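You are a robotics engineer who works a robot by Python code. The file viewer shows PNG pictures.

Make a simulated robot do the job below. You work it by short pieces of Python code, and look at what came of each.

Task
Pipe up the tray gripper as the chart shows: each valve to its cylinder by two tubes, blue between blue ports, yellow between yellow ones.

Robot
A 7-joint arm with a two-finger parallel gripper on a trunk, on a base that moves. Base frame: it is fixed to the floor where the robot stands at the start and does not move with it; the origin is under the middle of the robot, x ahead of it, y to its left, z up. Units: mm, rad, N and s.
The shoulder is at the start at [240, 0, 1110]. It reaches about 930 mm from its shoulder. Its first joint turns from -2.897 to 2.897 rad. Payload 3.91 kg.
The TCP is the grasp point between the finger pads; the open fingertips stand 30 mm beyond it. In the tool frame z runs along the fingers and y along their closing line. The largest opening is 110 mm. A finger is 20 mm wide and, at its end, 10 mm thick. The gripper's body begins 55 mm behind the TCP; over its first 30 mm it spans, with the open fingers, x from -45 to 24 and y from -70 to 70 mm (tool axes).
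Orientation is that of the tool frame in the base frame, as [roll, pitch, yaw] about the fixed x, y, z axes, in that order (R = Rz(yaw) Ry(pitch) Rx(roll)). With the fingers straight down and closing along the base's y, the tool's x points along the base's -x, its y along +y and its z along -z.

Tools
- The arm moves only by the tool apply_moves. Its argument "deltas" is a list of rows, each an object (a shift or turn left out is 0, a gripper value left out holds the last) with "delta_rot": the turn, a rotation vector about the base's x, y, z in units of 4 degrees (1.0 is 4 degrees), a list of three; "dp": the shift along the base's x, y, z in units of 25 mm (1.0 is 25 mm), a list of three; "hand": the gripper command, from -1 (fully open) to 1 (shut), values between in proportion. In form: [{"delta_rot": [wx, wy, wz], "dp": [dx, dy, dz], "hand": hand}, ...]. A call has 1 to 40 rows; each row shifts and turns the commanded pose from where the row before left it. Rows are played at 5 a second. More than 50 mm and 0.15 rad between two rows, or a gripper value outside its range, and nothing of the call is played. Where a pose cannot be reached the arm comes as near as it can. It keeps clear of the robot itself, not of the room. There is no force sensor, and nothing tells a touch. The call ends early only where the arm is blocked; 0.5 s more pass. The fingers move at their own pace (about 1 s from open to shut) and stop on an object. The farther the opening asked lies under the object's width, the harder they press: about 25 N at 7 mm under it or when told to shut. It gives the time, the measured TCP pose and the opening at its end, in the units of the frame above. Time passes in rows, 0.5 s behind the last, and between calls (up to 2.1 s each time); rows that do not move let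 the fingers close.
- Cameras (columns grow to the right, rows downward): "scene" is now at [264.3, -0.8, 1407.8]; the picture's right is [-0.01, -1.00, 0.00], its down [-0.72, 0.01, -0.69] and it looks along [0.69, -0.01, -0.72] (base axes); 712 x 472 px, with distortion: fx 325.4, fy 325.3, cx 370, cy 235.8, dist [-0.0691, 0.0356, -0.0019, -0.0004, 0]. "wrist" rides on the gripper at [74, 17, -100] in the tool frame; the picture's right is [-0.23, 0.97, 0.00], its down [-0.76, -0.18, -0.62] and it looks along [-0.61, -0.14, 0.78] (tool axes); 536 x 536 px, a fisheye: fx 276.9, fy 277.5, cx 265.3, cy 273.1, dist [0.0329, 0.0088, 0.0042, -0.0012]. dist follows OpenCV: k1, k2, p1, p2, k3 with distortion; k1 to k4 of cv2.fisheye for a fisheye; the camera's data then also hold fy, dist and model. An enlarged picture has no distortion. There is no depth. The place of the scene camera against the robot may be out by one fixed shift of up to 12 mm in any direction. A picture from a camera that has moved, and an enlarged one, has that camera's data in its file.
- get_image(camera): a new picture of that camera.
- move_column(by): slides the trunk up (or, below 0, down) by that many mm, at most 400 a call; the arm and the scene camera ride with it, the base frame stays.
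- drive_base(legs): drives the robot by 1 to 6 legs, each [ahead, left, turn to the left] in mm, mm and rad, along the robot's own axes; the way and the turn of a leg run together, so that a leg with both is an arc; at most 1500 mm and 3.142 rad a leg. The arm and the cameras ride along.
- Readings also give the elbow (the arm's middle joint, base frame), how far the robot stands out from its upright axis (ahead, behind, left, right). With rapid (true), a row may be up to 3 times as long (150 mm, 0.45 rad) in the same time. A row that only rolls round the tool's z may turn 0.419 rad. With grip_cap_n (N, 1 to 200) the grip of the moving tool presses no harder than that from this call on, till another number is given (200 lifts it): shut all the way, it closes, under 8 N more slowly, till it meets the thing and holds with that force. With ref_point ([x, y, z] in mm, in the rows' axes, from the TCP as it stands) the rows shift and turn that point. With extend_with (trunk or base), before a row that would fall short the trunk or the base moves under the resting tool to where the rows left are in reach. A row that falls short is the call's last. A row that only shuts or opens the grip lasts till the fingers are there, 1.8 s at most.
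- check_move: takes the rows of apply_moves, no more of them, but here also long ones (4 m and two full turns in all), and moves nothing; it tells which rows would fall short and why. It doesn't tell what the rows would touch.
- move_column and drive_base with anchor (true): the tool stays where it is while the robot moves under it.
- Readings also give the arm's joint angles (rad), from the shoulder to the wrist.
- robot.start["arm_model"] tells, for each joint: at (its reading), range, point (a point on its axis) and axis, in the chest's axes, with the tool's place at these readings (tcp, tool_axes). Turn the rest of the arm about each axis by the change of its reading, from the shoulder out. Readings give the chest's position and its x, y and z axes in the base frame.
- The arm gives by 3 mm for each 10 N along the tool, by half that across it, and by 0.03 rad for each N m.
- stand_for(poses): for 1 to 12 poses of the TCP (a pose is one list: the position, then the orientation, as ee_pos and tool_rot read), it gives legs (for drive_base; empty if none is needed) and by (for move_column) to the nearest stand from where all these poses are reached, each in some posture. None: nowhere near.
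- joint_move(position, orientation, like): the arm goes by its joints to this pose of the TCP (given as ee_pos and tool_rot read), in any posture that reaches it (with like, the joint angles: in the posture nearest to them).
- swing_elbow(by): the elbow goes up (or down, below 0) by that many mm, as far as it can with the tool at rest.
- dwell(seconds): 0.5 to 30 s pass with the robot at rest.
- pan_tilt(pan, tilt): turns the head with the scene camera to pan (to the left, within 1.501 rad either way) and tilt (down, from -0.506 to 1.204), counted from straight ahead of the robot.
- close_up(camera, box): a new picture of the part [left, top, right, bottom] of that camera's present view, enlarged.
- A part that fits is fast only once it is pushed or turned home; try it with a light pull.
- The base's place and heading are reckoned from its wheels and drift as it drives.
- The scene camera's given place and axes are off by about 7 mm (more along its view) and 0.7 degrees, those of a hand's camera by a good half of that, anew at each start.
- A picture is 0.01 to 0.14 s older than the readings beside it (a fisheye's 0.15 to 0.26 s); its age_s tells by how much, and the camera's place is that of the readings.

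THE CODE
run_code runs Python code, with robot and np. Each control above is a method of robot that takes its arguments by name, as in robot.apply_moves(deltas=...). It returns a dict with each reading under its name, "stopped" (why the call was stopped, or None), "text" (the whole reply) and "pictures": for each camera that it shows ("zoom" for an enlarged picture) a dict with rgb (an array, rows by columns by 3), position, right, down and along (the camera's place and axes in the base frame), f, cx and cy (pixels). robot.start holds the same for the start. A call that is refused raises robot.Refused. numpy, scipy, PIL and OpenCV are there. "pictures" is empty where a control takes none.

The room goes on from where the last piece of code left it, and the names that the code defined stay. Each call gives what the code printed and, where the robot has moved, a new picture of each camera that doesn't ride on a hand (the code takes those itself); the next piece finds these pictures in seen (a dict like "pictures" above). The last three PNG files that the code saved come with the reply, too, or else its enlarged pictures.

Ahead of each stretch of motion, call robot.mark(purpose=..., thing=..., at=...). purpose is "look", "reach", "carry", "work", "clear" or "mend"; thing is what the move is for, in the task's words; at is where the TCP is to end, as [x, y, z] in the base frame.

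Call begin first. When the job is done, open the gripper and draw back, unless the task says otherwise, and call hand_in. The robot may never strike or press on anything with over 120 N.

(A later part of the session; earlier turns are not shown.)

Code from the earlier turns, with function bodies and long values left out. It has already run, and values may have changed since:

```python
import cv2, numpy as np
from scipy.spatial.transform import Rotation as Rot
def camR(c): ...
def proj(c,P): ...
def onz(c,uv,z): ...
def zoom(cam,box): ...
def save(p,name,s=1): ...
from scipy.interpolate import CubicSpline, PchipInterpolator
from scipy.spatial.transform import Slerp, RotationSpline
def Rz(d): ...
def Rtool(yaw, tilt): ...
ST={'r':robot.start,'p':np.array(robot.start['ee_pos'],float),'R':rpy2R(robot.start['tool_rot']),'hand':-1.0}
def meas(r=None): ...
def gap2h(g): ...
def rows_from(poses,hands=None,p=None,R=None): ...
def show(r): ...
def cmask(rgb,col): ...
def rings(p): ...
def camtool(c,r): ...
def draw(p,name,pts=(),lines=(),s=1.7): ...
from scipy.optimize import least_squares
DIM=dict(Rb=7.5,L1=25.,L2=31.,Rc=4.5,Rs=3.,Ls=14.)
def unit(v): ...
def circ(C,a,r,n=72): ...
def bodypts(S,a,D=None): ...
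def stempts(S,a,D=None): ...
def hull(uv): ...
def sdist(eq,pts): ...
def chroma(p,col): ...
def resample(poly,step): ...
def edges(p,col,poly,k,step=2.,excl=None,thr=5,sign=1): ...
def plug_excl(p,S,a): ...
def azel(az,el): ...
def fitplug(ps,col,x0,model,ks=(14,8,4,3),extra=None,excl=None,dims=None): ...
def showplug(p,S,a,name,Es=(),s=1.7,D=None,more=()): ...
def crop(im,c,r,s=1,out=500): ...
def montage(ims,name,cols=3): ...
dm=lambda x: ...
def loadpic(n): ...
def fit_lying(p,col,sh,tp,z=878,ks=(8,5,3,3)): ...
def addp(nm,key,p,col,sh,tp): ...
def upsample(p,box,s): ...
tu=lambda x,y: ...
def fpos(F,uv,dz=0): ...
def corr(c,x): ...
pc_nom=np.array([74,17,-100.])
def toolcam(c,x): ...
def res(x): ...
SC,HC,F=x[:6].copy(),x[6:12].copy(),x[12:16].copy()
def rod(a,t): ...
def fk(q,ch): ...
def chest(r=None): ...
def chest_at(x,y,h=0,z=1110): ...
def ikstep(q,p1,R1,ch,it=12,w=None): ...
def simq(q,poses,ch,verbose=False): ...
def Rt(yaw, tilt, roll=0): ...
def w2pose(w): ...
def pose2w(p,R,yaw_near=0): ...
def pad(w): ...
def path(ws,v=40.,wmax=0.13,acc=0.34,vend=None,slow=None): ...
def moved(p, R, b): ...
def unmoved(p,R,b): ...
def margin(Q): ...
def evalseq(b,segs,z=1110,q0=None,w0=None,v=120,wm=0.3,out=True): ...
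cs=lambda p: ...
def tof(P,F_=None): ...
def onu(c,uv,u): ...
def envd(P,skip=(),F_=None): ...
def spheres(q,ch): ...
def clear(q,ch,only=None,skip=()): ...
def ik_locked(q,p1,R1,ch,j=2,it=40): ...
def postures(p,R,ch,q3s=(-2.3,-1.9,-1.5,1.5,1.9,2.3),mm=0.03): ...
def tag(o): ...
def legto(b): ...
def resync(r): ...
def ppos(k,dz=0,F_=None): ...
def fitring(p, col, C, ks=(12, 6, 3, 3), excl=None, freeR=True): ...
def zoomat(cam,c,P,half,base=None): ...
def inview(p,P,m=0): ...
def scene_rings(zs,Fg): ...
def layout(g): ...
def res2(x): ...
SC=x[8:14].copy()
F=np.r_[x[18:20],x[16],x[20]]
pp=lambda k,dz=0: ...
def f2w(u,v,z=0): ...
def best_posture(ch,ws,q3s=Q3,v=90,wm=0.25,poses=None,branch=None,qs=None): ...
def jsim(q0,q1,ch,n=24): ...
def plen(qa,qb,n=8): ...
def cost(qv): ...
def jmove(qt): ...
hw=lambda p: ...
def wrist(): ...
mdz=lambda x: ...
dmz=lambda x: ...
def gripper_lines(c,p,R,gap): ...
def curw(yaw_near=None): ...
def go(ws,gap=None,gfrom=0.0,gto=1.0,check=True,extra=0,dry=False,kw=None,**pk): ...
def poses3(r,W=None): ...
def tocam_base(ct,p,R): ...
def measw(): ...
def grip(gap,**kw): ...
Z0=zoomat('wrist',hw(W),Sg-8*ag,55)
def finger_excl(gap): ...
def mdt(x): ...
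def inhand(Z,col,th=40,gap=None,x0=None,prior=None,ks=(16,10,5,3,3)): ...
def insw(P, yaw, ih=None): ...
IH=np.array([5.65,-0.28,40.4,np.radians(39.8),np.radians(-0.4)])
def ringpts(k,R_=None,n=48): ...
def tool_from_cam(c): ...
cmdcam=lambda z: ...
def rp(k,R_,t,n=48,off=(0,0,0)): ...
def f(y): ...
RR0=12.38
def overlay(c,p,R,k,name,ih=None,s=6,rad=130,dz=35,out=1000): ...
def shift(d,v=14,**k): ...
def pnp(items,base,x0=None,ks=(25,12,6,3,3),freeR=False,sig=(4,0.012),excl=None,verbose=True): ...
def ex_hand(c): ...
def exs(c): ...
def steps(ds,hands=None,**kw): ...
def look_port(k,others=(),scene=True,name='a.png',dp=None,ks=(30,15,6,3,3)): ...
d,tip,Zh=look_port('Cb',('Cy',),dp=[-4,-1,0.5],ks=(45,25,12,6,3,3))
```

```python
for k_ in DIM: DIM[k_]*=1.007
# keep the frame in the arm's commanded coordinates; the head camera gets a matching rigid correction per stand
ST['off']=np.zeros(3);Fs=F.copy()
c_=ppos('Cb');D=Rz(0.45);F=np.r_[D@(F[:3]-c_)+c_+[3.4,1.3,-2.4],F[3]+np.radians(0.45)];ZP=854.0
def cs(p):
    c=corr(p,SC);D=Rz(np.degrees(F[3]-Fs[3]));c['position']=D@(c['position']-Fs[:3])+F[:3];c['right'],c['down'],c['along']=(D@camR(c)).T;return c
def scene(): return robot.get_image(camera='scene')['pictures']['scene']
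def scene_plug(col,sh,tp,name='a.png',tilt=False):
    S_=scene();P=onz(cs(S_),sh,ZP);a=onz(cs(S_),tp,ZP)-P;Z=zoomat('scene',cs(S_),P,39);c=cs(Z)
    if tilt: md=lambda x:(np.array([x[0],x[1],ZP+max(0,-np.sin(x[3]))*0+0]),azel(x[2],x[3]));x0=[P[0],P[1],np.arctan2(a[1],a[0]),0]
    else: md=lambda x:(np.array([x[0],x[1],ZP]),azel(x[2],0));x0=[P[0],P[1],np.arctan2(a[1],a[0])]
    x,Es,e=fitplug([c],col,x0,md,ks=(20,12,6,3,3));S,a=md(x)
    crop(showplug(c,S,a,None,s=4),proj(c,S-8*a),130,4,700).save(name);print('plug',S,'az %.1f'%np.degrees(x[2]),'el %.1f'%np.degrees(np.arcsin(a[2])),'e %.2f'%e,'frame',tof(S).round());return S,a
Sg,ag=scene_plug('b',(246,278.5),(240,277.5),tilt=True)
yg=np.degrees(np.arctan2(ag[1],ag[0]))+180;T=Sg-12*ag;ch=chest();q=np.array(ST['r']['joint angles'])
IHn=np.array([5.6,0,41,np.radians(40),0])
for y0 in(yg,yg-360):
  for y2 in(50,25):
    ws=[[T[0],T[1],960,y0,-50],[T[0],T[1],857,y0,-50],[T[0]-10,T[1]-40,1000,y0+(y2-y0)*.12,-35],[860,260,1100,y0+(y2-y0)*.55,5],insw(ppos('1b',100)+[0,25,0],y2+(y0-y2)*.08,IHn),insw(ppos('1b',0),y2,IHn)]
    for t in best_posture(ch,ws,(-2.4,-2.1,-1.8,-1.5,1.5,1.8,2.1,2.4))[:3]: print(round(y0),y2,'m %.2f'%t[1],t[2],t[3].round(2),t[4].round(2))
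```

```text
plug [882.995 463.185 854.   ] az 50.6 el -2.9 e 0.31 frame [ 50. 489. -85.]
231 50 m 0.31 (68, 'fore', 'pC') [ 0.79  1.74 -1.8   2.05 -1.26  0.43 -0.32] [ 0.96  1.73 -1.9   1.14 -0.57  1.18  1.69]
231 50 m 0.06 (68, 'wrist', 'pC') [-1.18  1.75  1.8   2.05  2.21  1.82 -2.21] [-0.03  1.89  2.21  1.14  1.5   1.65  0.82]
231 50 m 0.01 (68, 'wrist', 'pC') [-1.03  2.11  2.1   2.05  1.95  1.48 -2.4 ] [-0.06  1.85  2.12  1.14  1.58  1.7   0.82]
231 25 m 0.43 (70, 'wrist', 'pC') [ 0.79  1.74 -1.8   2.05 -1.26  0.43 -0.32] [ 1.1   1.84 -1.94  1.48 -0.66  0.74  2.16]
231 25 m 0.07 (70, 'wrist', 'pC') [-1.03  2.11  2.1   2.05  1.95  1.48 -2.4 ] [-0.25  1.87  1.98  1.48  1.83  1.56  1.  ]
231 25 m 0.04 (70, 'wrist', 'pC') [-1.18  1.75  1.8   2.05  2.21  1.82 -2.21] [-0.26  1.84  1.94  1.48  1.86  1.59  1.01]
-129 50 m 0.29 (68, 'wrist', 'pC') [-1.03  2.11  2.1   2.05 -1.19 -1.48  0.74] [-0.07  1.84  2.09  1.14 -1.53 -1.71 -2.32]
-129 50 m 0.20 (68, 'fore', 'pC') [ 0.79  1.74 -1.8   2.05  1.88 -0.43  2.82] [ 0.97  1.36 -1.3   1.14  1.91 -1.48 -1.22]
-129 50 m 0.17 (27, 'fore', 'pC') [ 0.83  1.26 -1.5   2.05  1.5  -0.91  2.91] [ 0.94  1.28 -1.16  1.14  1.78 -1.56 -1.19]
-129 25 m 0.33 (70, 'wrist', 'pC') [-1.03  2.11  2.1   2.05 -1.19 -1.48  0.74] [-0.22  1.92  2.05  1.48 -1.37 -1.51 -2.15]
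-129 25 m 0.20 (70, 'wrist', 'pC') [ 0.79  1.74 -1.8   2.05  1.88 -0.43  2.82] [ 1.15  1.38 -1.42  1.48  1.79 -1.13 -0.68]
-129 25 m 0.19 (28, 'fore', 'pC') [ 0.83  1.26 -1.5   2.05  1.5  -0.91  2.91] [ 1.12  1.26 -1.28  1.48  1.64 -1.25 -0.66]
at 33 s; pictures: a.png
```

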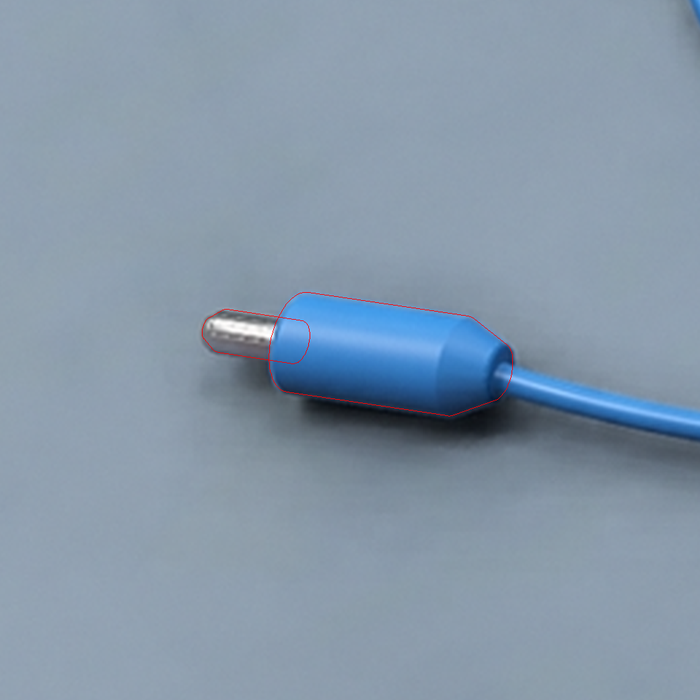

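```python
def lowest(q0,q1,ch,n=16):
    out=[]
    for s in np.linspace(0,1,n):
        P,r_,nm=spheres(q0+(q1-q0)*s,ch);p,R=fk(q0+(q1-q0)*s,ch)[:2];tip=p+30*R[:,2];X=tof(P)
        m=(X[:,0]>-300);z=(X[:,2]-r_)[m];out.append((tof(tip).round().astype(int).tolist(),int(z.min())))
    return out
w=curw();zt_=ST['R'][:,2]
wr=[np.r_[w[:3]-35*zt_+[0,0,2],w[3:]],np.r_[w[:3]-55*zt_+[0,0,70],w[3]+10,25,0]]
Q,_=go(wr,dry=True,v=30);q1=Q[-1];print(q1)
for zz_ in(1000,1030):
  qT=[q_ for q_ in postures(*w2pose(pad([T[0]-15,T[1]-20,zz_,yg,-45])),ch,(-1.8,)) if q_[5]>0][0];print(qT,jsim(q1,qT,ch));print(lowest(q1,qT,ch,10))
# by rows
for tl in(-40,-55,-70):
  ws=wr+[[740,270,1110,130,-15],[830,380,1070,200,tl],[T[0],T[1],970,yg,-50]]
  Q,E=simq(q,path([w]+ws,v=40),ch);print(tl,E.max().round(1),Q[-1].round(2),margin(Q).min(0).round(2))
```

```text
rows 8 | sim err 0.1 marg [1.41 0.91 1.41 0.46 1.03 0.1  2.3 ] clear 69 ('body', 'C') | every row is in reach
[ 1.288  1.251 -0.978  2.007  1.836 -1.912 -0.677]
[ 0.82   1.981 -1.8    2.063 -0.926  0.442 -0.492] {'dev': 254, 'sink': 0, 'clear': (113, 'body', 'pA'), 'lo': array([ 644.,  113., 1021.]), 'hi': array([ 939.,  429., 1222.])}
[([-218, 228, 127], 193), ([-137, 185, 126], 177), ([-64, 149, 150], 174), ([1, 140, 196], 190), ([57, 171, 247], 209), ([98, 242, 280], 214), ([115, 335, 275], 201), ([105, 421, 227], 171), ([71, 470, 147], 128), ([24, 463, 61], 89)]
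[ 0.824  2.105 -1.8    2.057 -0.676  0.427 -0.652] {'dev': 241, 'sink': 0, 'clear': (139, 'body', 'pA'), 'lo': array([ 644.,  122., 1051.]), 'hi': array([ 939.,  426., 1224.])}
[([-218, 228, 127], 193), ([-139, 190, 129], 180), ([-66, 158, 153], 180), ([0, 150, 197], 195), ([56, 180, 246], 212), ([97, 245, 279], 219), ([115, 332, 279], 212), ([107, 414, 239], 188), ([74, 464, 169], 152), ([24, 463, 91], 119)]
-40 51.0 [ 0.81  1.61 -1.7   2.15  1.39 -0.57 -3.  ] [1.41 0.51 0.87 0.29 1.01 0.   0.  ]
-55 52.8 [ 0.81  1.63 -1.72  2.15  1.38 -0.54 -2.98] [1.41 0.52 0.85 0.1  1.01 0.   0.02]
-70 49.7 [ 0.76  1.9  -1.86  2.15  1.45 -0.28 -2.91] [1.41 0.27 0.7  0.   1.01 0.   0.1 ]
at 33 s; pictures: scene
```

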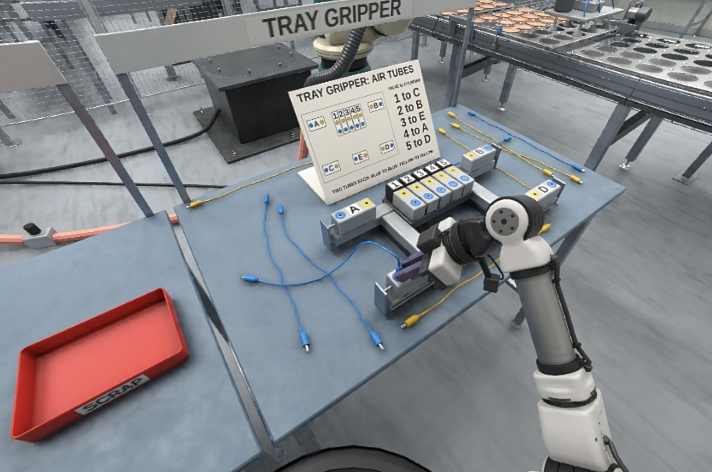

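```python
def jpath(q0,q1,V,n):
    K=np.vstack([q0,V.reshape(-1,7),q1]);return CubicSpline(np.linspace(0,1,len(K)),K,bc_type='natural')(np.linspace(0,1,n))
def opt_transit(q0,q1,ch,zmin=130,nk=2,wq=90,n=12,V0=None):
    V=np.array([q0+(q1-q0)*(i+1)/(nk+1) for i in range(nk)]).ravel() if V0 is None else V0
    def f(V):
        Q=jpath(q0,q1,V,n);r=[];T=[];Rs=[]
        for i,q_ in enumerate(Q):
            p,R,pts,_=fk(q_,ch);T.append(p+30*R[:,2]);Rs.append(R)
            X=tof([T[-1],p+R@pc_nom*1.1,pts[5],pts[3]]);inside=np.clip((X[:,0]+300)/60,0,1)*np.clip((380-abs(X[:,1]))/80,0,1)
            r+=list(3*inside*np.maximum(zmin+np.array([0,25,55,70])-X[:,2],0)*(0<i<n-1))
            r+=list(3*np.maximum(-10+np.array([0,25,55,70])-X[:,2],0)*np.clip((X[:,0]+380)/60,0,1))
            r+=list(1500*np.maximum(0.12-margin(q_),0))
        return np.r_[r,np.diff(T,axis=0).ravel(),wq*np.diff(Q,axis=0).ravel(),60*np.diff(Rs,axis=0).ravel()]
    return least_squares(f,V,max_nfev=40).x
def time_poses(PP,v=40,wmax=.13,acc=.34):
    P=np.array([p for p,R in PP]);Rr=Rot.from_matrix([R for p,R in PP])
    c=np.maximum(np.linalg.norm(np.diff(P,axis=0),axis=1)/v,np.linalg.norm((Rr[1:]*Rr[:-1].inv()).as_rotvec(),axis=1)/wmax)+1e-9
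    L=np.r_[0,np.cumsum(c)];m=(L[1:]+L[:-1])/2;vel=np.minimum(1,np.minimum(np.sqrt(2*acc*m),np.sqrt(2*acc*(L[-1]-m))))
    T=np.r_[0,np.cumsum(c/vel)];n=int(np.ceil(T[-1]));tt=np.minimum(np.linspace(0,T[-1],n+1)[1:],T[-1])
    Rn=Slerp(T,Rr)(tt).as_matrix();return [(np.array([np.interp(t,T,P[:,i]) for i in range(3)]),Rn[j]) for j,t in enumerate(tt)]
qT=[q_ for q_ in postures(*w2pose(pad([T[0]-8,T[1]-10,975,yg,-50])),ch,(-1.8,)) if q_[5]>0][0]
for wq in(60,120):
    V=opt_transit(q1,qT,ch,wq=wq);Qj=jpath(q1,qT,V,60);PP=[fk(q_,ch)[:2] for q_ in Qj]
    Q,E=simq(q1,time_poses(PP),ch);print(wq,'err',E.max().round(1),Q[-1].round(2),qT.round(2))
    for q_ in Qj[::8]: print(q_.round(2),pose2w(*fk(q_,ch)[:2],140).round())
```

```text
60 err 77.5 [ 0.85  1.35 -1.54  2.2   1.25 -0.86 -2.97] [ 0.83  1.81 -1.8   2.07 -1.13  0.41 -0.41]
[ 1.29  1.25 -0.98  2.01  1.84 -1.91 -0.68] [ 651.  169. 1066.   55.   25.   -0.]
[ 1.38  1.41 -1.13  2.23  1.68 -1.46 -0.81] [ 707.  204. 1070.   63.   22.  -24.]
[ 1.43  1.57 -1.3   2.39  1.45 -1.04 -0.9 ] [ 748.  244. 1070.   79.   12.  -43.]
[ 1.41  1.76 -1.49  2.45  1.09 -0.64 -0.88] [ 786.  276. 1068.  110.  -11.  -56.]
[ 1.31  1.93 -1.68  2.41  0.61 -0.3  -0.78] [ 816.  310. 1062.  154.  -42.  -54.]
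[ 1.18  2.02 -1.81  2.31  0.08 -0.02 -0.65] [ 826.  355. 1041.  186.  -54.  -40.]
[ 1.03  1.98 -1.85  2.21 -0.44  0.19 -0.54] [ 831.  399. 1013.  209.  -55.  -23.]
[ 0.88  1.86 -1.82  2.1  -0.95  0.35 -0.44] [853. 434. 985. 226. -52.  -7.]
120 err 73.8 [ 0.85  1.37 -1.55  2.2   1.27 -0.84 -2.98] [ 0.83  1.81 -1.8   2.07 -1.13  0.41 -0.41]
[ 1.29  1.25 -0.98  2.01  1.84 -1.91 -0.68] [ 651.  169. 1066.   55.   25.   -0.]
[ 1.32  1.42 -1.12  2.23  1.61 -1.54 -0.7 ] [ 712.  203. 1069.   60.   17.  -22.]
[ 1.33  1.58 -1.28  2.39  1.33 -1.18 -0.71] [ 761.  243. 1069.   75.    8.  -42.]
[ 1.31  1.74 -1.48  2.45  0.96 -0.81 -0.69] [ 803.  278. 1069.  104.  -12.  -55.]
[ 1.25  1.86 -1.67  2.41  0.5  -0.46 -0.64] [ 833.  312. 1063.  149.  -43.  -56.]
[ 1.16  1.93 -1.81  2.32  0.   -0.14 -0.57] [ 842.  355. 1042.  184.  -59.  -43.]
[ 1.03  1.91 -1.85  2.22 -0.48  0.11 -0.5 ] [ 842.  404. 1015.  208.  -59.  -26.]
[ 0.88  1.84 -1.82  2.11 -0.96  0.33 -0.43] [855. 437. 986. 225. -53.  -7.]
at 33 s; pictures: none, as the robot has not moved
```

```python
def dense(ws,n=60):
    W=np.array([pad(w) for w in ws]);P=[w2pose(w) for w in W]
    d=np.r_[0,np.cumsum([max(np.linalg.norm(W[i+1,:3]-W[i,:3])/40,np.linalg.norm(Rot.from_matrix(P[i+1][1]@P[i][1].T).as_rotvec())/.13,1e-3) for i in range(len(W)-1)])]
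    return [w2pose(x) for x in PchipInterpolator(d,W,axis=0)(np.linspace(0,d[-1],n))]
V=opt_transit(q1,qT,ch,wq=70,zmin=140);Qj=jpath(q1,qT,V,60)
w_=curw();w_[2]-=2.4
wsT=[w_+[0,0,0,0,0,0],wr[0],wr[1]+[10,10,0,0,0,0]]+[pose2w(*fk(Qj[i],ch)[:2],100) for i in(14,22,28)]
poses=path(wsT,v=38,slow=(1.0,0,0.4));Q,E=simq(q,poses,ch);print(len(poses),E.max(),Q[-1].round(2),margin(Q).min(0).round(2),min(clear(q_,ch) for q_ in Q))
print(jsim(Q[-1],qT,ch),lowest(Q[-1],qT,ch,8));print([tof(p_+30*R_[:,2]).round().astype(int).tolist() for p_,R_ in poses[::2]])
print(robot.check_move(deltas=rows_from(poses))['text'])
```

```text
20 0.021732467579632375 [ 1.2   1.06 -1.21  2.44  1.01 -1.21 -1.46] [1.41 0.88 1.35 0.12 1.04 0.1  1.55] (np.float64(69.08989284648807), 'body', 'C')
{'dev': 150, 'sink': 0, 'clear': (94, 'body', 'pA'), 'lo': array([781., 284., 994.]), 'hi': array([ 884.,  457., 1180.])} [([-48, 331, 137], 122), ([2, 316, 178], 136), ([39, 331, 219], 153), ([62, 375, 243], 137), ([71, 435, 235], 143), ([66, 487, 189], 131), ([51, 505, 115], 91), ([32, 472, 36], 55)]
[[-195, 246, 18], [-208, 236, 41], [-208, 236, 91], [-205, 238, 130], [-178, 252, 138], [-149, 268, 141], [-118, 285, 142], [-91, 303, 141], [-65, 320, 139], [-49, 330, 137]]
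every row is in reach
at 33 s; pictures: scene
```

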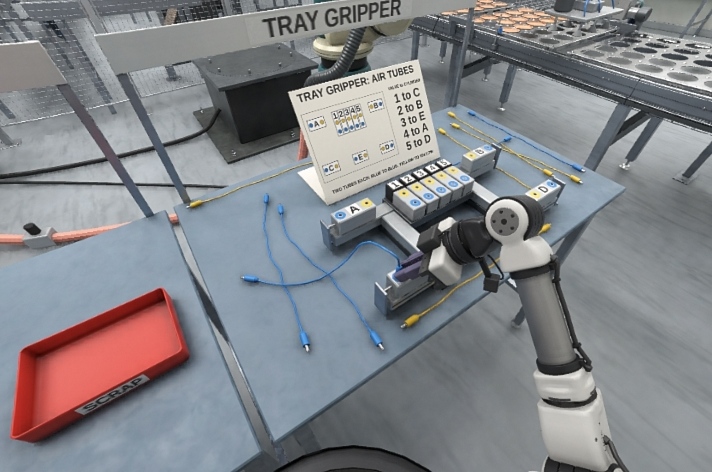

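```python
def release_and(poses,w0,gap=28):
    p0,R0_=w2pose(w0);P=[(p0,R0_),(p0,R0_)]+list(poses);H=[None,gap2h(gap)]+[None]*len(poses)
    rows=rows_from(P,H);rows[1]={'hand':gap2h(gap)}
    txt=robot.check_move(deltas=rows)['text'];assert txt.startswith('every row'),txt
    r=robot.apply_moves(deltas=rows);ST['r']=r;ST['p'],ST['R']=P[-1];ST['hand']=gap2h(gap);show(r);print('   err',meas(r)[0]-ST['p']);return r
robot.mark(purpose='clear',thing='blue plug in cylinder C',at=[float(v) for v in poses[-1][0]])
r=release_and(poses,w_)
assert r['stopped'] is None
q=np.array(r['joint angles']);js=jsim(q,qT,chest());print(js);assert js['clear'][0]>60 and js['dev']<190
robot.mark(purpose='reach',thing="blue tube's other plug",at=[float(v) for v in w2pose(pad([T[0],T[1],857,yg,-50]))[0]])
r=jmove(qT);ST['yaw']=yg
W=wrist();save(W,'w.png',1.5)
```

```text
t 37.9 pos [780.9, 290.5, 1092.0] rot [-2.104, -0.27, -1.274] gap 27.7 q [1.26, 1.218, -1.311, 2.447, 1.023, -1.065, -1.351] elbow [321.3, 91.3, 1043.6] chest [256.4, 481.5, 1156.9] stopped None
   err [0.247 1.093 0.832]
{'dev': 134, 'sink': 0, 'clear': (94, 'body', 'pA'), 'lo': array([780., 286., 996.]), 'hi': array([ 877.,  449., 1166.])}
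t 41.3 pos [852.7, 425.2, 995.7] rot [-3.138, -0.871, 0.881] gap 27.7 q [0.831, 1.806, -1.792, 2.065, -1.14, 0.421, -0.403] elbow [470.0, 102.0, 1230.3] chest [256.5, 481.8, 1156.0] stopped None
   wanted [ 0.827  1.812 -1.8    2.066 -1.134  0.412 -0.409] err [-0.093  0.036 -0.56 ]
at 41 s; pictures: scene, w.png
```

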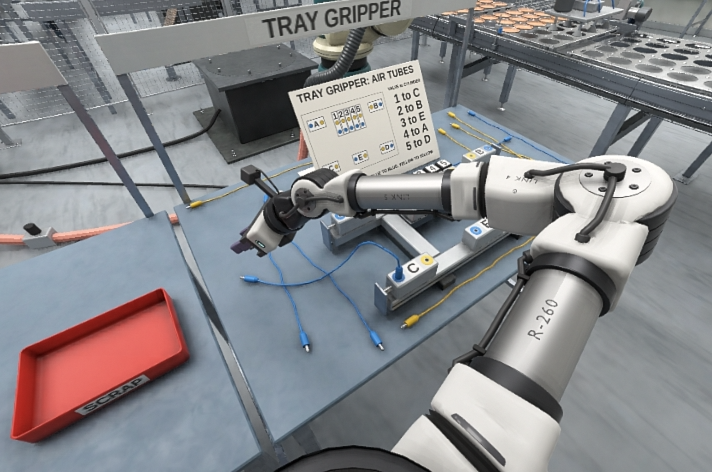

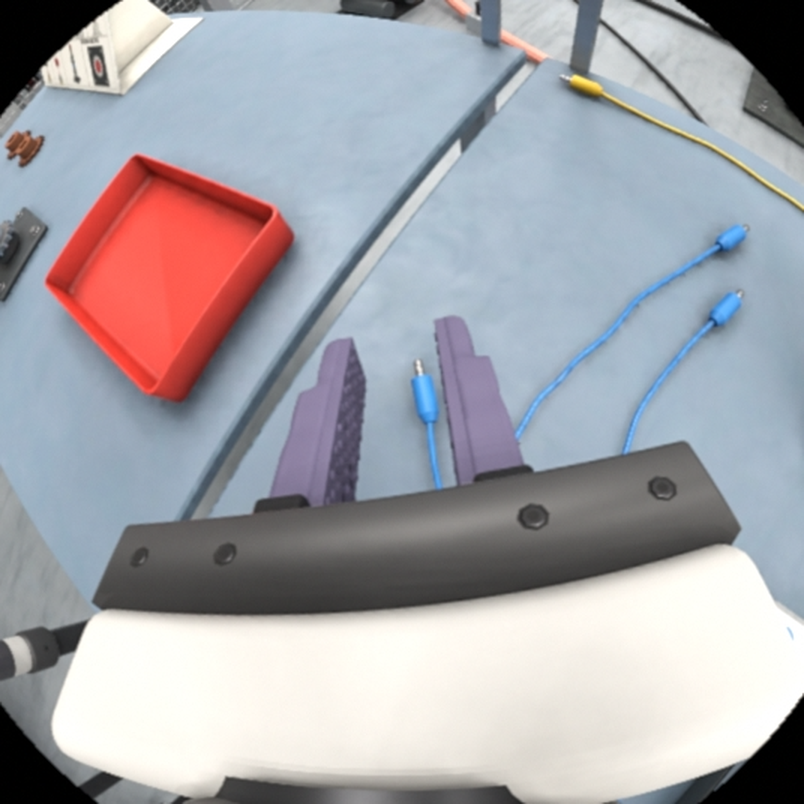

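```python
def bestcam(z):
    p,R=meas();pm=(poses3(ST['r']).mean(0)+ST['p'])/2;Rm=Rot.from_matrix([R,ST['R']]).mean().as_matrix()
    return tocam_base(toolcam(z,HC),pm,Rm)
def wrist_plug(col,S,a,name='a.png',z=None,half=45):
    z=ZP if z is None else z
    W=wrist();Z=zoomat('wrist',bestcam(W),S-10*a,half);c=bestcam(Z);gap=ST['r']['finger_gap']
    ex=lambda p:finger_excl(gap)(toolcam(p,HC))
    # start from the colour blob nearest to the guess
    m=cmask(Z['rgb'],col);wpx=c['f']*DIM['Rb']/np.linalg.norm(S-c['position']);k=int(wpx*1.1)|1
    m=cv2.morphologyEx(m,cv2.MORPH_OPEN,cv2.getStructuringElement(cv2.MORPH_ELLIPSE,(k,k)));n,lab,st,cen=cv2.connectedComponentsWithStats(m)
    if n>1:
        i=1+np.argmin(np.linalg.norm(cen[1:]-proj(c,S-14*a),axis=1));S=onz(c,cen[i],z)+14*a*[1,1,0]
    md=lambda x:(np.array([x[0],x[1],z]),azel(x[2],0))
    x,Es,e=fitplug([c],col,[S[0],S[1],np.arctan2(a[1],a[0])],md,ks=(16,10,5,3,3),excl=ex)
    x2,Es,e2=fitplug([c],col,[x[0],x[1],z,x[2],0],lambda x:(x[:3],azel(x[3],x[4])),ks=(4,3),excl=ex)
    S,a=md(x);print('plug',S,'az %.1f e %.2f'%(np.degrees(x[2]),e),'| free fit',x2[:3],'az %.1f el %.1f e %.2f'%(*np.degrees(x2[3:]),e2))
    if name: showplug(c,S,a,name,s=1.3)
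    return S,a
def graspw(S,a,th=40,back=12.,up=2.6,yaw_near=None):
    yaw=np.degrees(np.arctan2(a[1],a[0]))+180;yn=ST['yaw'] if yaw_near is None else yaw_near;yaw+=360*round((yn-yaw)/360)
    T=S-back*a;return np.array([T[0],T[1],S[2]+up+10*(np.cos(np.radians(th))-np.cos(np.radians(40))),yaw,th-90,0])
HB=[212,170,318,276]
def preclose(col,th=40,name='b.png'):
    Z=zoom('wrist',[210,180,320,290]);t=np.radians(th)
    x,E,c=inhand(Z,col,th=th,ks=(30,18,10,5,3,3),prior=lambda x:np.array([(x[3]-t)/np.radians(0.5)]));showplug(c,*mdt(x),name,s=1.3);return x
Sg,ag=wrist_plug('b',Sg,ag)
wg=graspw(Sg,ag);print(wg)
r=go([wg+[0,0,35,0,0,0],wg],v=30,slow=(0,0.7,0.4))
x_pre=preclose('b')
```

```text
plug [879.528 462.702 854.   ] az 52.9 e 0.12 | free fit [879.502 462.78  852.988] az 53.1 el -2.6 e 0.10
[872.286 453.134 856.6   232.882 -50.      0.   ]
rows 8 | sim err 0.1 marg [2.04 0.37 0.56 0.5  1.59 1.59 2.49] clear 30 ('body', 'table') | every row is in reach
t 43.2 pos [857.0, 434.2, 877.2] rot [-3.141, -0.875, 0.919] gap 27.7 q [0.733, 1.62, -2.004, 1.957, -1.272, 0.309, -0.508] elbow [502.2, 110.3, 1159.8] chest [256.4, 481.9, 1156.1] stopped None
   err [-1.418 -0.608  1.316] [ 0.12  -0.064 -0.201]
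in hand: shoulder [ 1.689  0.73  44.549] angle 36.12 side -0.41 | tips 12.7 behind shoulder, axis 7.2 below tips, y at grip 0.86 e 0.16 296
at 43 s; pictures: scene, a.png, b.png
```

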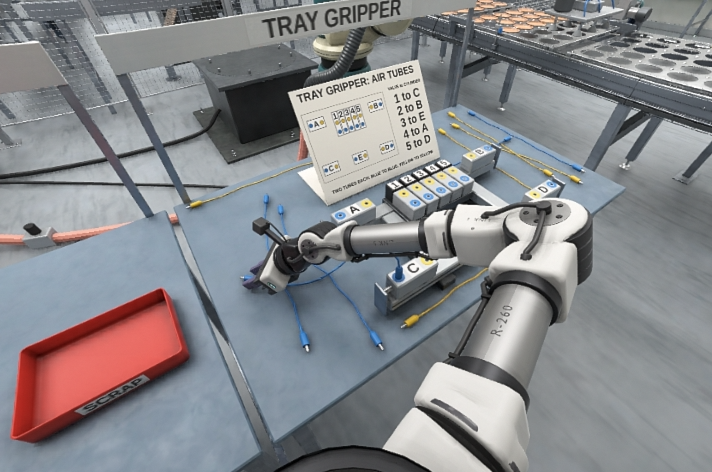

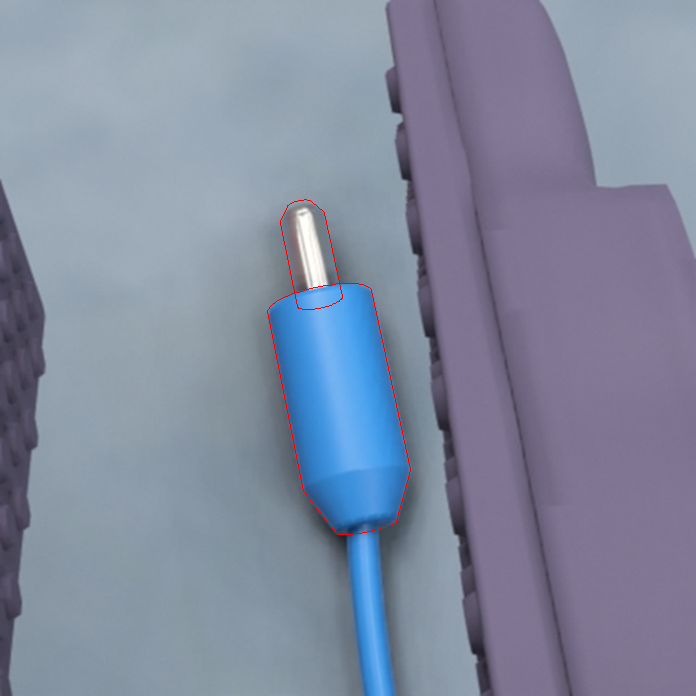

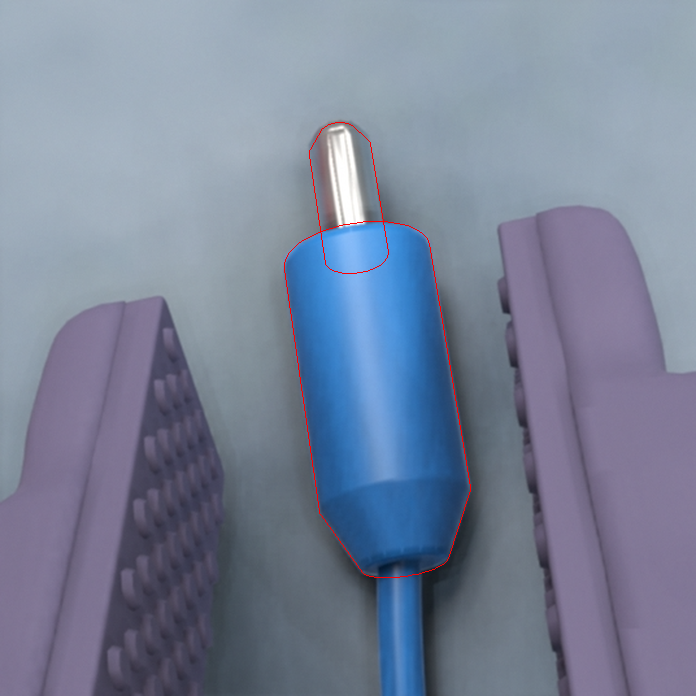

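```python
def bodypts(S,a,D=None):
    D=D or DIM;a=unit(a);S=np.array(S,float);ch_=D.get('ch',0.)
    return np.vstack([circ(S,a,D['Rb']-ch_),circ(S-a*ch_,a,D['Rb']),circ(S-a*D['L1'],a,D['Rb']),circ(S-a*D['L2'],a,D['Rc'])])
def fitplug(ps,col,x0,model,ks=(14,8,4,3),extra=None,excl=None,dims=None):
    x=np.array(x0,float)
    for k in ks:
        S,a=model(x);Es=[];fs=max(k/4,.6)
        for p in ps:
            ex=plug_excl(p,S,a)+(excl(p) if excl else [])
            Es.append(edges(p,col,hull(proj(p,bodypts(S,a,dims(x) if dims else None)))[0],k,excl=ex))
        def raw(x):
            S,a=model(x);B=bodypts(S,a,dims(x) if dims else None)
            return np.concatenate([sdist(hull(proj(p,B))[1],E) for p,E in zip(ps,Es) if len(E)])
        def f(x):
            r=raw(x);r=np.sign(r)*fs*np.sqrt(np.log1p((r/fs)**2))
            return np.r_[r,extra(x)] if extra else r
        x=least_squares(f,x,x_scale='jac',max_nfev=40).x
    return x,Es,np.median(abs(raw(x)))
c0_=toolcam(Z0,HC);rng=np.linalg.norm(np.array([5.22,-0.19,41.44])-c0_['position'])
dm2=lambda x:dict(DIM,Rb=x[5],L1=x[6],L2=x[7],Rc=x[8],ch=x[9])
x,Es,e=fitplug([c0_],'b',[5.2,.7,41.4,np.radians(40),0,6.9,24.2,30.2,3.9,.4],mdt,dims=dm2,ks=(8,4,3,3),excl=finger_excl(25.3),extra=lambda x:np.array([(x[3]-np.radians(40))*1e4,(np.linalg.norm(x[:3]-c0_['position'])-rng)*100]));print(x,e)
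Dn=dm2(x);Dold=dict(DIM)
Zp=zoom('wrist',[210,180,320,290])
for D_ in(Dold,Dn):
    DIM.clear();DIM.update(D_)
    for Z_,g_ in((Z0,25.3),(Zp,27.7)):
        inhand(Z_,'b',gap=g_,ks=(25,12,6,3,3));inhand(Z_,'b',gap=g_,ks=(25,12,6,3,3),prior=lambda x:np.array([(x[3]-np.radians(40))*1e4]))
print(Z0['f'],Zp['f'])
x_,E_,c_=inhand(Zp,'b',ks=(25,12,6,3,3));showplug(c_,*mdt(x_),'a.png',Es=E_[::3],s=2)
```

```text
[ 5.163  0.49  41.494  0.698 -0.005  6.933 24.246 30.187  3.966  0.188] 0.20332308498555562
in hand: shoulder [ 4.952  0.505 41.124] angle 36.48 side -0.66 | tips 11.9 behind shoulder, axis 2.6 below tips, y at grip 0.71 e 0.21 307
in hand: shoulder [ 5.28   0.531 41.125] angle 40.00 side -0.30 | tips 11.9 behind shoulder, axis 3.1 below tips, y at grip 0.62 e 0.26 309
in hand: shoulder [ 1.693  0.73  44.534] angle 36.08 side -0.42 | tips 12.7 behind shoulder, axis 7.2 below tips, y at grip 0.86 e 0.15 296
in hand: shoulder [ 2.024  0.749 44.562] angle 40.00 side -0.01 | tips 12.5 behind shoulder, axis 7.8 below tips, y at grip 0.75 e 0.35 298
in hand: shoulder [ 5.102  0.484 41.504] angle 39.40 side -0.35 | tips 12.1 behind shoulder, axis 3.4 below tips, y at grip 0.59 e 0.19 307
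in hand: shoulder [ 5.163  0.49  41.494] angle 40.00 side -0.28 | tips 12.1 behind shoulder, axis 3.4 below tips, y at grip 0.58 e 0.20 306
in hand: shoulder [ 1.767  0.705 44.963] angle 38.62 side -0.14 | tips 12.8 behind shoulder, axis 8.0 below tips, y at grip 0.75 e 0.14 297
in hand: shoulder [ 1.899  0.717 44.953] angle 40.00 side 0.01 | tips 12.7 behind shoulder, axis 8.2 below tips, y at grip 0.71 e 0.19 298
1283.7 1286.5
in hand: shoulder [ 1.767  0.705 44.963] angle 38.62 side -0.14 | tips 12.8 behind shoulder, axis 8.0 below tips, y at grip 0.75 e 0.14 297
at 43 s; pictures: a.png
```

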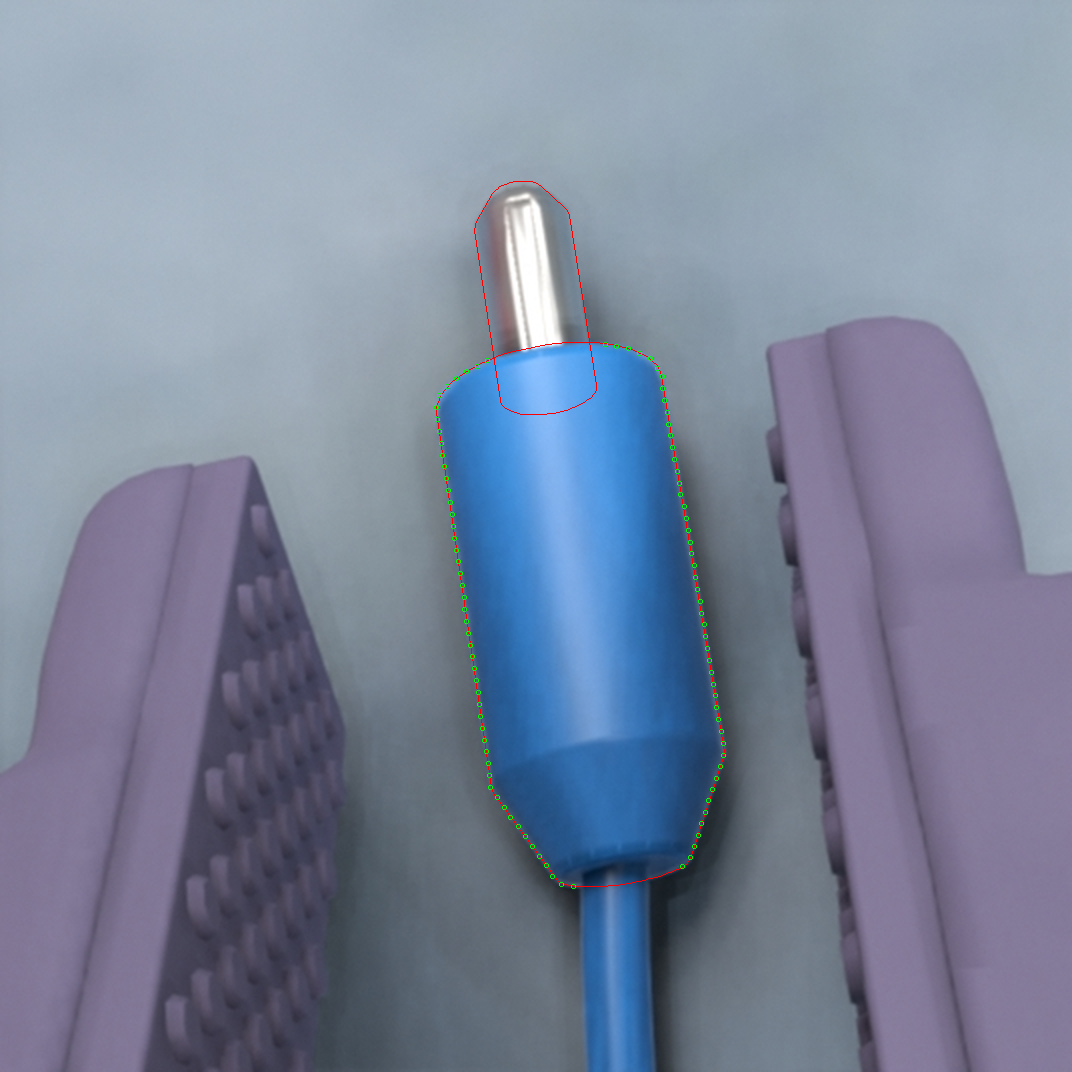

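```python
def tweak(x,th=40,back=12.,up=3.0):
    S,a=mdt(x);t=np.radians(th);want=np.array([0,0,30])+back*a+up*np.array([-np.cos(x[3]),0,np.sin(x[3])]);want[1]=S[1]-(S-18*a)[1]
    return ST['R']@(S-want)
d=tweak(x_);print(d)
r=steps([d*.6,d*.4])
x_pre=preclose('b',name='a.png')
assert 1.5<(x_pre[:3]-[0,0,30])@np.array([-np.cos(x_pre[3]),0,np.sin(x_pre[3])])<4.8
r=grip(0)
Zh=zoom('wrist',[210,180,320,290]);x0=x_pre.copy();x0[1]=-0.2
x_,E_,c_=inhand(Zh,'b',x0=x0,ks=(10,5,3,3));showplug(c_,*mdt(x_),'b.png',s=1.3)
```

```text
[ 1.004  0.085 -4.976]
t 43.8 pos [857.0, 434.1, 877.1] rot [3.141, -0.878, 0.922] gap 27.6 q [0.735, 1.611, -2.002, 1.951, -1.269, 0.311, -0.518] elbow [503.4, 109.1, 1156.2] chest [255.5, 483.0, 1156.2] stopped None
   err [-2.422 -0.793  6.193] [ 0.231 -0.202 -0.081]
in hand: shoulder [ 5.894  0.344 42.013] angle 39.40 side -0.05 | tips 13.0 behind shoulder, axis 3.1 below tips, y at grip 0.36 e 0.19 307
t 44.8 pos [856.6, 434.8, 877.8] rot [3.141, -0.878, 0.923] gap 12.5 q [0.737, 1.611, -2.002, 1.955, -1.269, 0.312, -0.52] elbow [501.5, 108.3, 1155.0] chest [255.5, 483.1, 1155.9] stopped None
in hand: shoulder [ 6.179 -0.439 42.19 ] angle 40.62 side -0.35 | tips 13.3 behind shoulder, axis 3.2 below tips, y at grip -0.33 e 0.20 128
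at 45 s; pictures: scene, a.png, b.png
```

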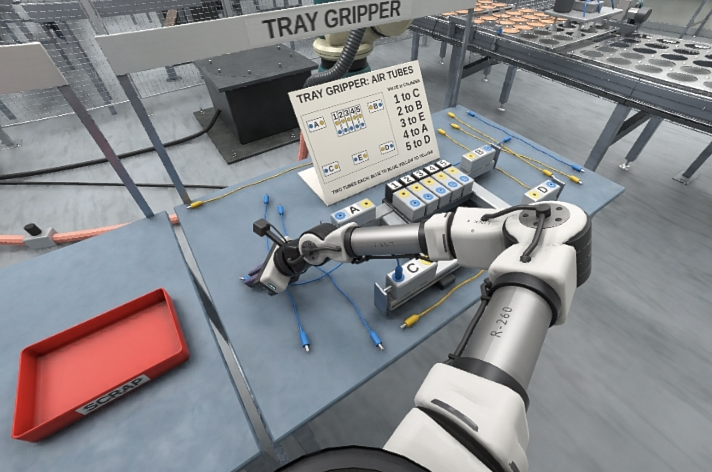

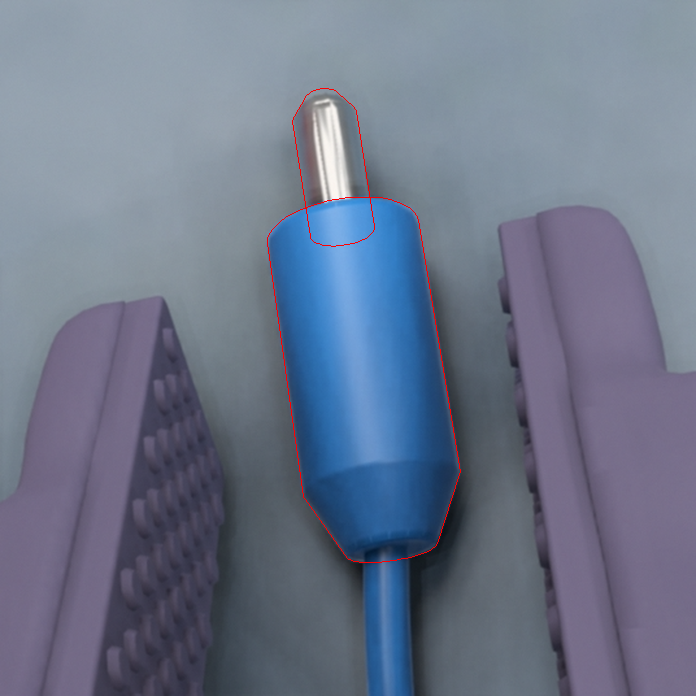

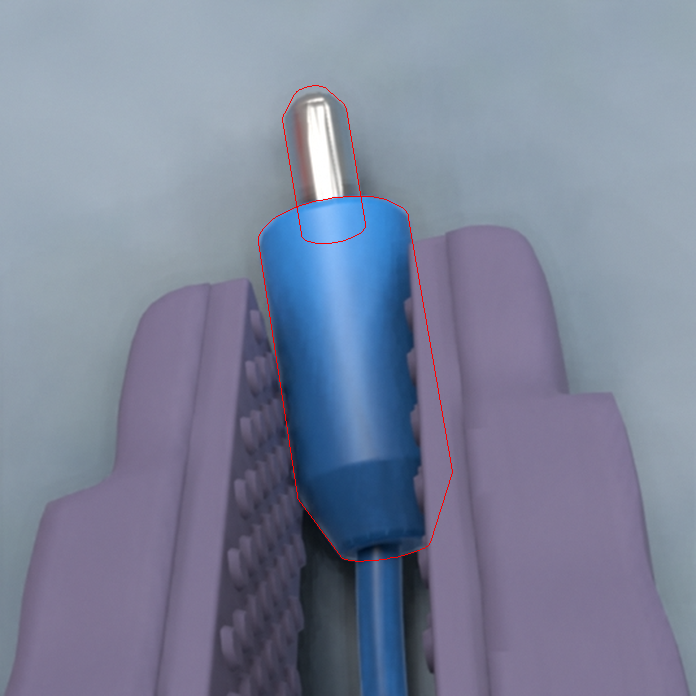

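```python
IH=(x_+x_pre)/2;IH[1]=x_[1];IH[4]=x_[4];print(IH)
y0=ST['yaw'];y2=50;w=curw()
ws=[[w[0]-3,w[1]-5,w[2]+35,y0,-48],[862,405,1000,y0+(y2-y0)*.14,-33],[855,250,1085,y0+(y2-y0)*.58,5],insw(ppos('1b',95)+[0,25,0],y2+(y0-y2)*.07),insw(ppos('1b',26),y2)]
robot.mark(purpose='carry',thing="blue tube's other plug to the blue port of valve 1",at=[float(v) for v in w2pose(insw(ppos('1b'),y2))[0]])
r=go(ws,v=38,slow=(0,1,0.4))
W=wrist();save(W,'w.png',1.5)
d,tip,Zh=look_port('1b',('2b','1y','3b','Ay'),ks=(50,25,12,6,3,3))
save(zoom('scene',[290,150,500,290]),'b.png',1.5)
```

```text
[ 6.036 -0.439 42.102  0.698 -0.006]
rows 33 | sim err 0.1 marg [1.91 0.01 0.57 0.45 1.47 0.36 1.3 ] clear 34 ('body', 'table') | every row is in reach
t 51.9 pos [829.8, 32.3, 1001.1] rot [3.136, 0.702, -2.275] gap 12.5 q [0.993, 1.576, -1.576, 1.143, -0.895, 1.337, 1.861] elbow [415.4, 79.0, 1158.7] chest [257.0, 481.0, 1157.1] stopped None
   err [-0.121 -0.168 -0.198] [ 0.094 -0.213 -0.142]
pnp [-1.425 -1.675 -0.259  0.    -0.002  0.003] [('1b', 110, 0.47), ('2b', 110, 0.32), ('1y', 110, 0.48), ('3b', 111, 0.34), ('Ay', 79, 0.52)]
shoulder - port [ 0.424 -1.497 24.122] tip [ 0.393 -1.477 10.628] axis [-0.002  0.002 -1.   ] | tool - commanded [ 0.459 -1.508 -1.87 ]
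at 52 s; pictures: scene, w.png, a.png, b.png
```

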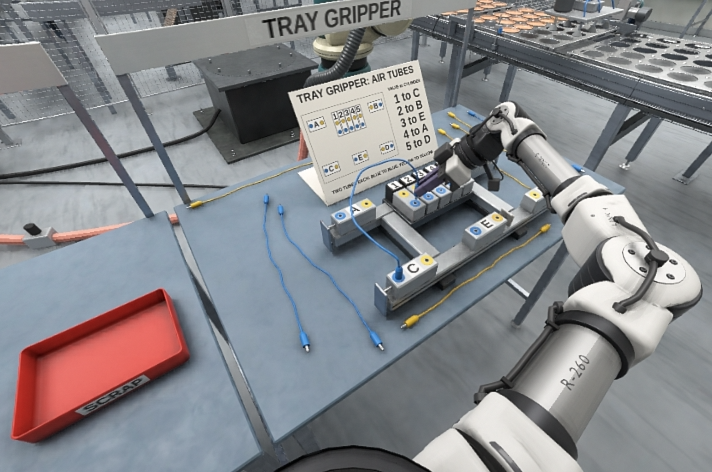

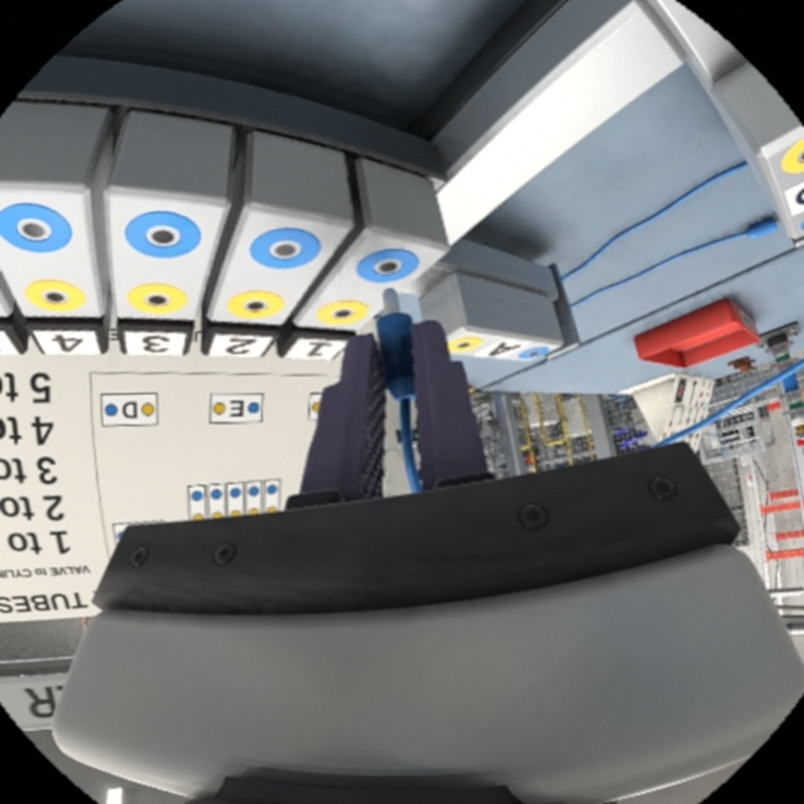

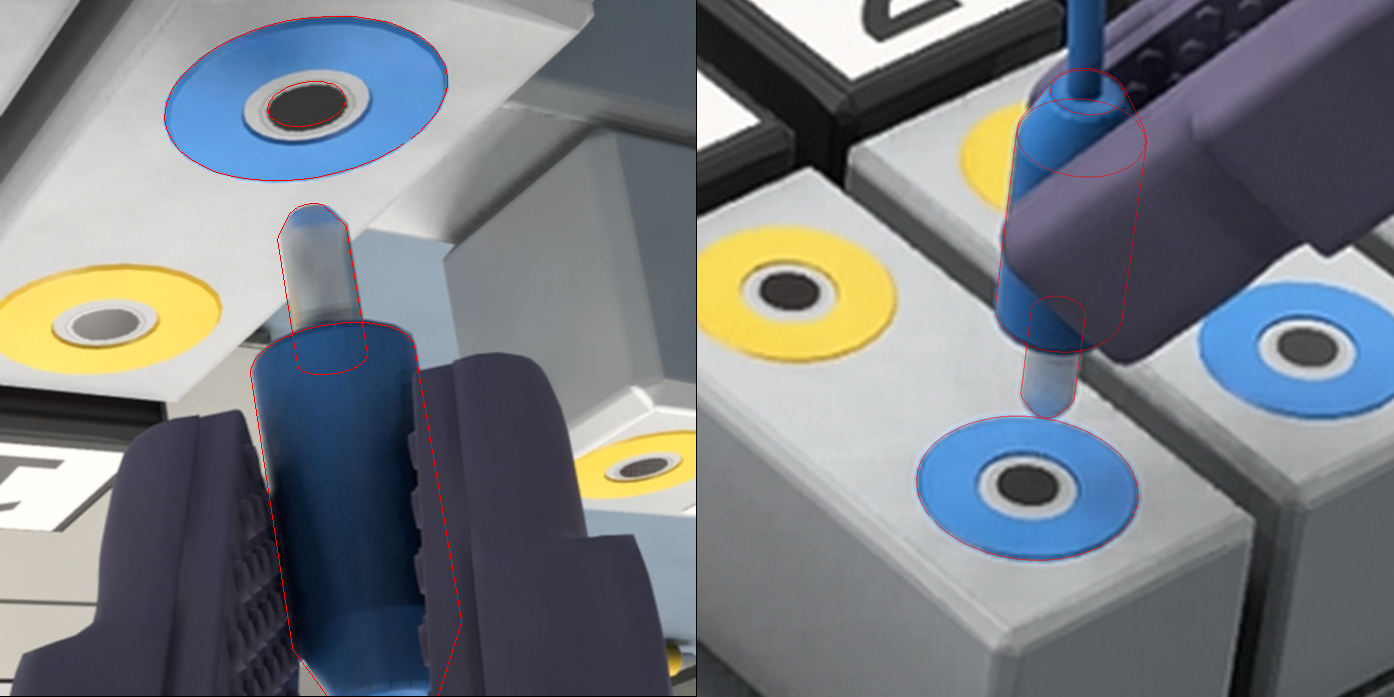

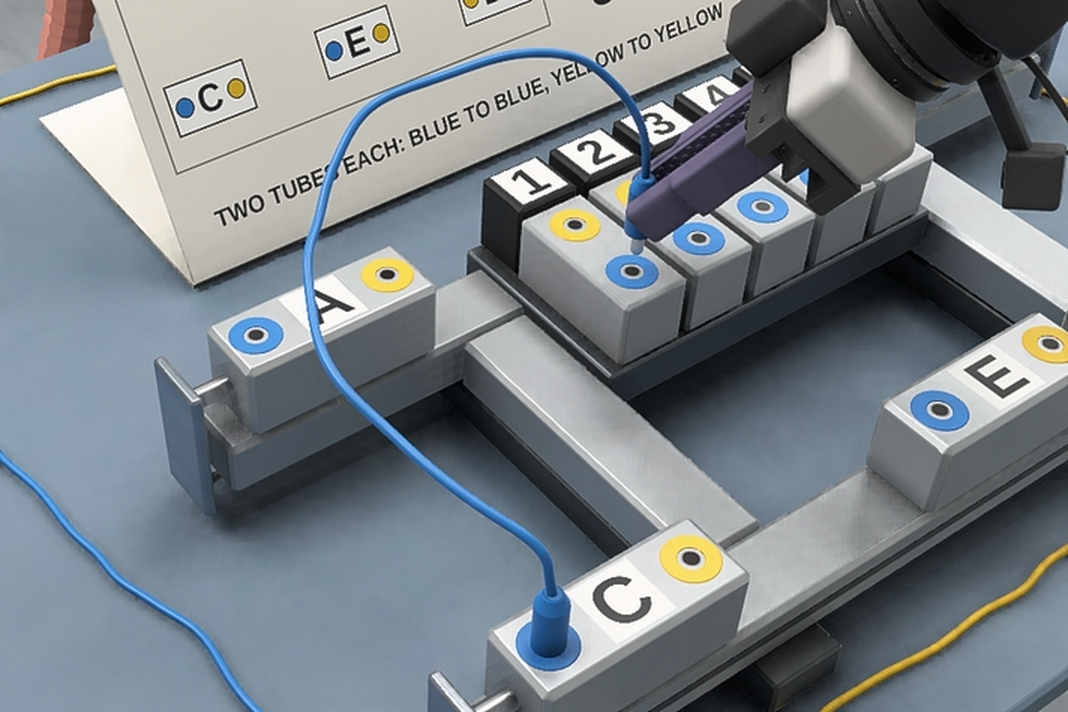

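```python
def insert(k,d,tip,others,over=7.0,pull=2.5,what=None):
    off=ST['lastoff'].copy();lat=-(d[:2]+tip[:2])/2;h=d[2]
    robot.mark(purpose='work',thing=what or ('plug into port '+k),at=[float(v) for v in ST['p']+[lat[0],lat[1],-h]])
    a=max(h-DIM['Ls']-3,2.);rest=h-a
    ds=([[lat[0]*.8,lat[1]*.8,-a*.45],[lat[0]*.2,lat[1]*.2,-a*.55]] if a>4 else [[lat[0],lat[1],-a]])+[[0,0,-4],[0,0,-(rest-4)/2],[0,0,-(rest-4)/2],[0,0,-over*.6],[0,0,-over*.4]]
    r=steps(ds)
    d1,_,_=look_port(k,others,scene=False,name='a.png',dp=off+[0,0,over],ks=(45,25,12,6,3,3))
    if abs(d1[2])>0.8 or np.hypot(*d1[:2])>1.2: print('NOT HOME');ST['off0']=off;return False
    robot.mark(purpose='work',thing='light pull on the plug in port '+k,at=[float(v) for v in ST['p']+[0,0,over+pull]])
    r=steps([[0,0,(over+pull)/2]]*2)
    d2,_,_=look_port(k,others,name='b.png',dp=off-[0,0,pull],ks=(45,25,12,6,3,3));ST['pull']=pull
    print('HOLDS' if abs(d2[2])<0.8 else 'CAME LOOSE');return abs(d2[2])<0.8
ok=insert('1b',d,tip,('2b','3b','2y'),what='blue plug into the blue port of valve 1')
save(zoom('scene',[290,150,500,290]),'c.png',1.5)
```

```text
t 54.0 pos [828.0, 33.6, 977.6] rot [-3.138, 0.714, -2.268] gap 12.5 q [1.002, 1.538, -1.592, 1.152, -0.909, 1.302, 1.836] elbow [412.3, 78.3, 1145.0] chest [256.6, 481.4, 1157.3] stopped None
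   err [-1.513 -0.355  7.424] [ 0.363 -0.961 -0.083]
pnp [ 1.196  1.354 -1.243 -0.011 -0.004 -0.004] [('1b', 64, 0.37), ('2b', 111, 0.44), ('3b', 111, 0.36), ('2y', 110, 0.73)]
shoulder - port [-0.122 -0.179  3.23 ] tip [  0.027  -0.135 -10.263] axis [ 0.011  0.003 -1.   ] | tool - commanded [-0.192 -1.715  8.131]
NOT HOME
at 54 s; pictures: scene, a.png, c.png
```

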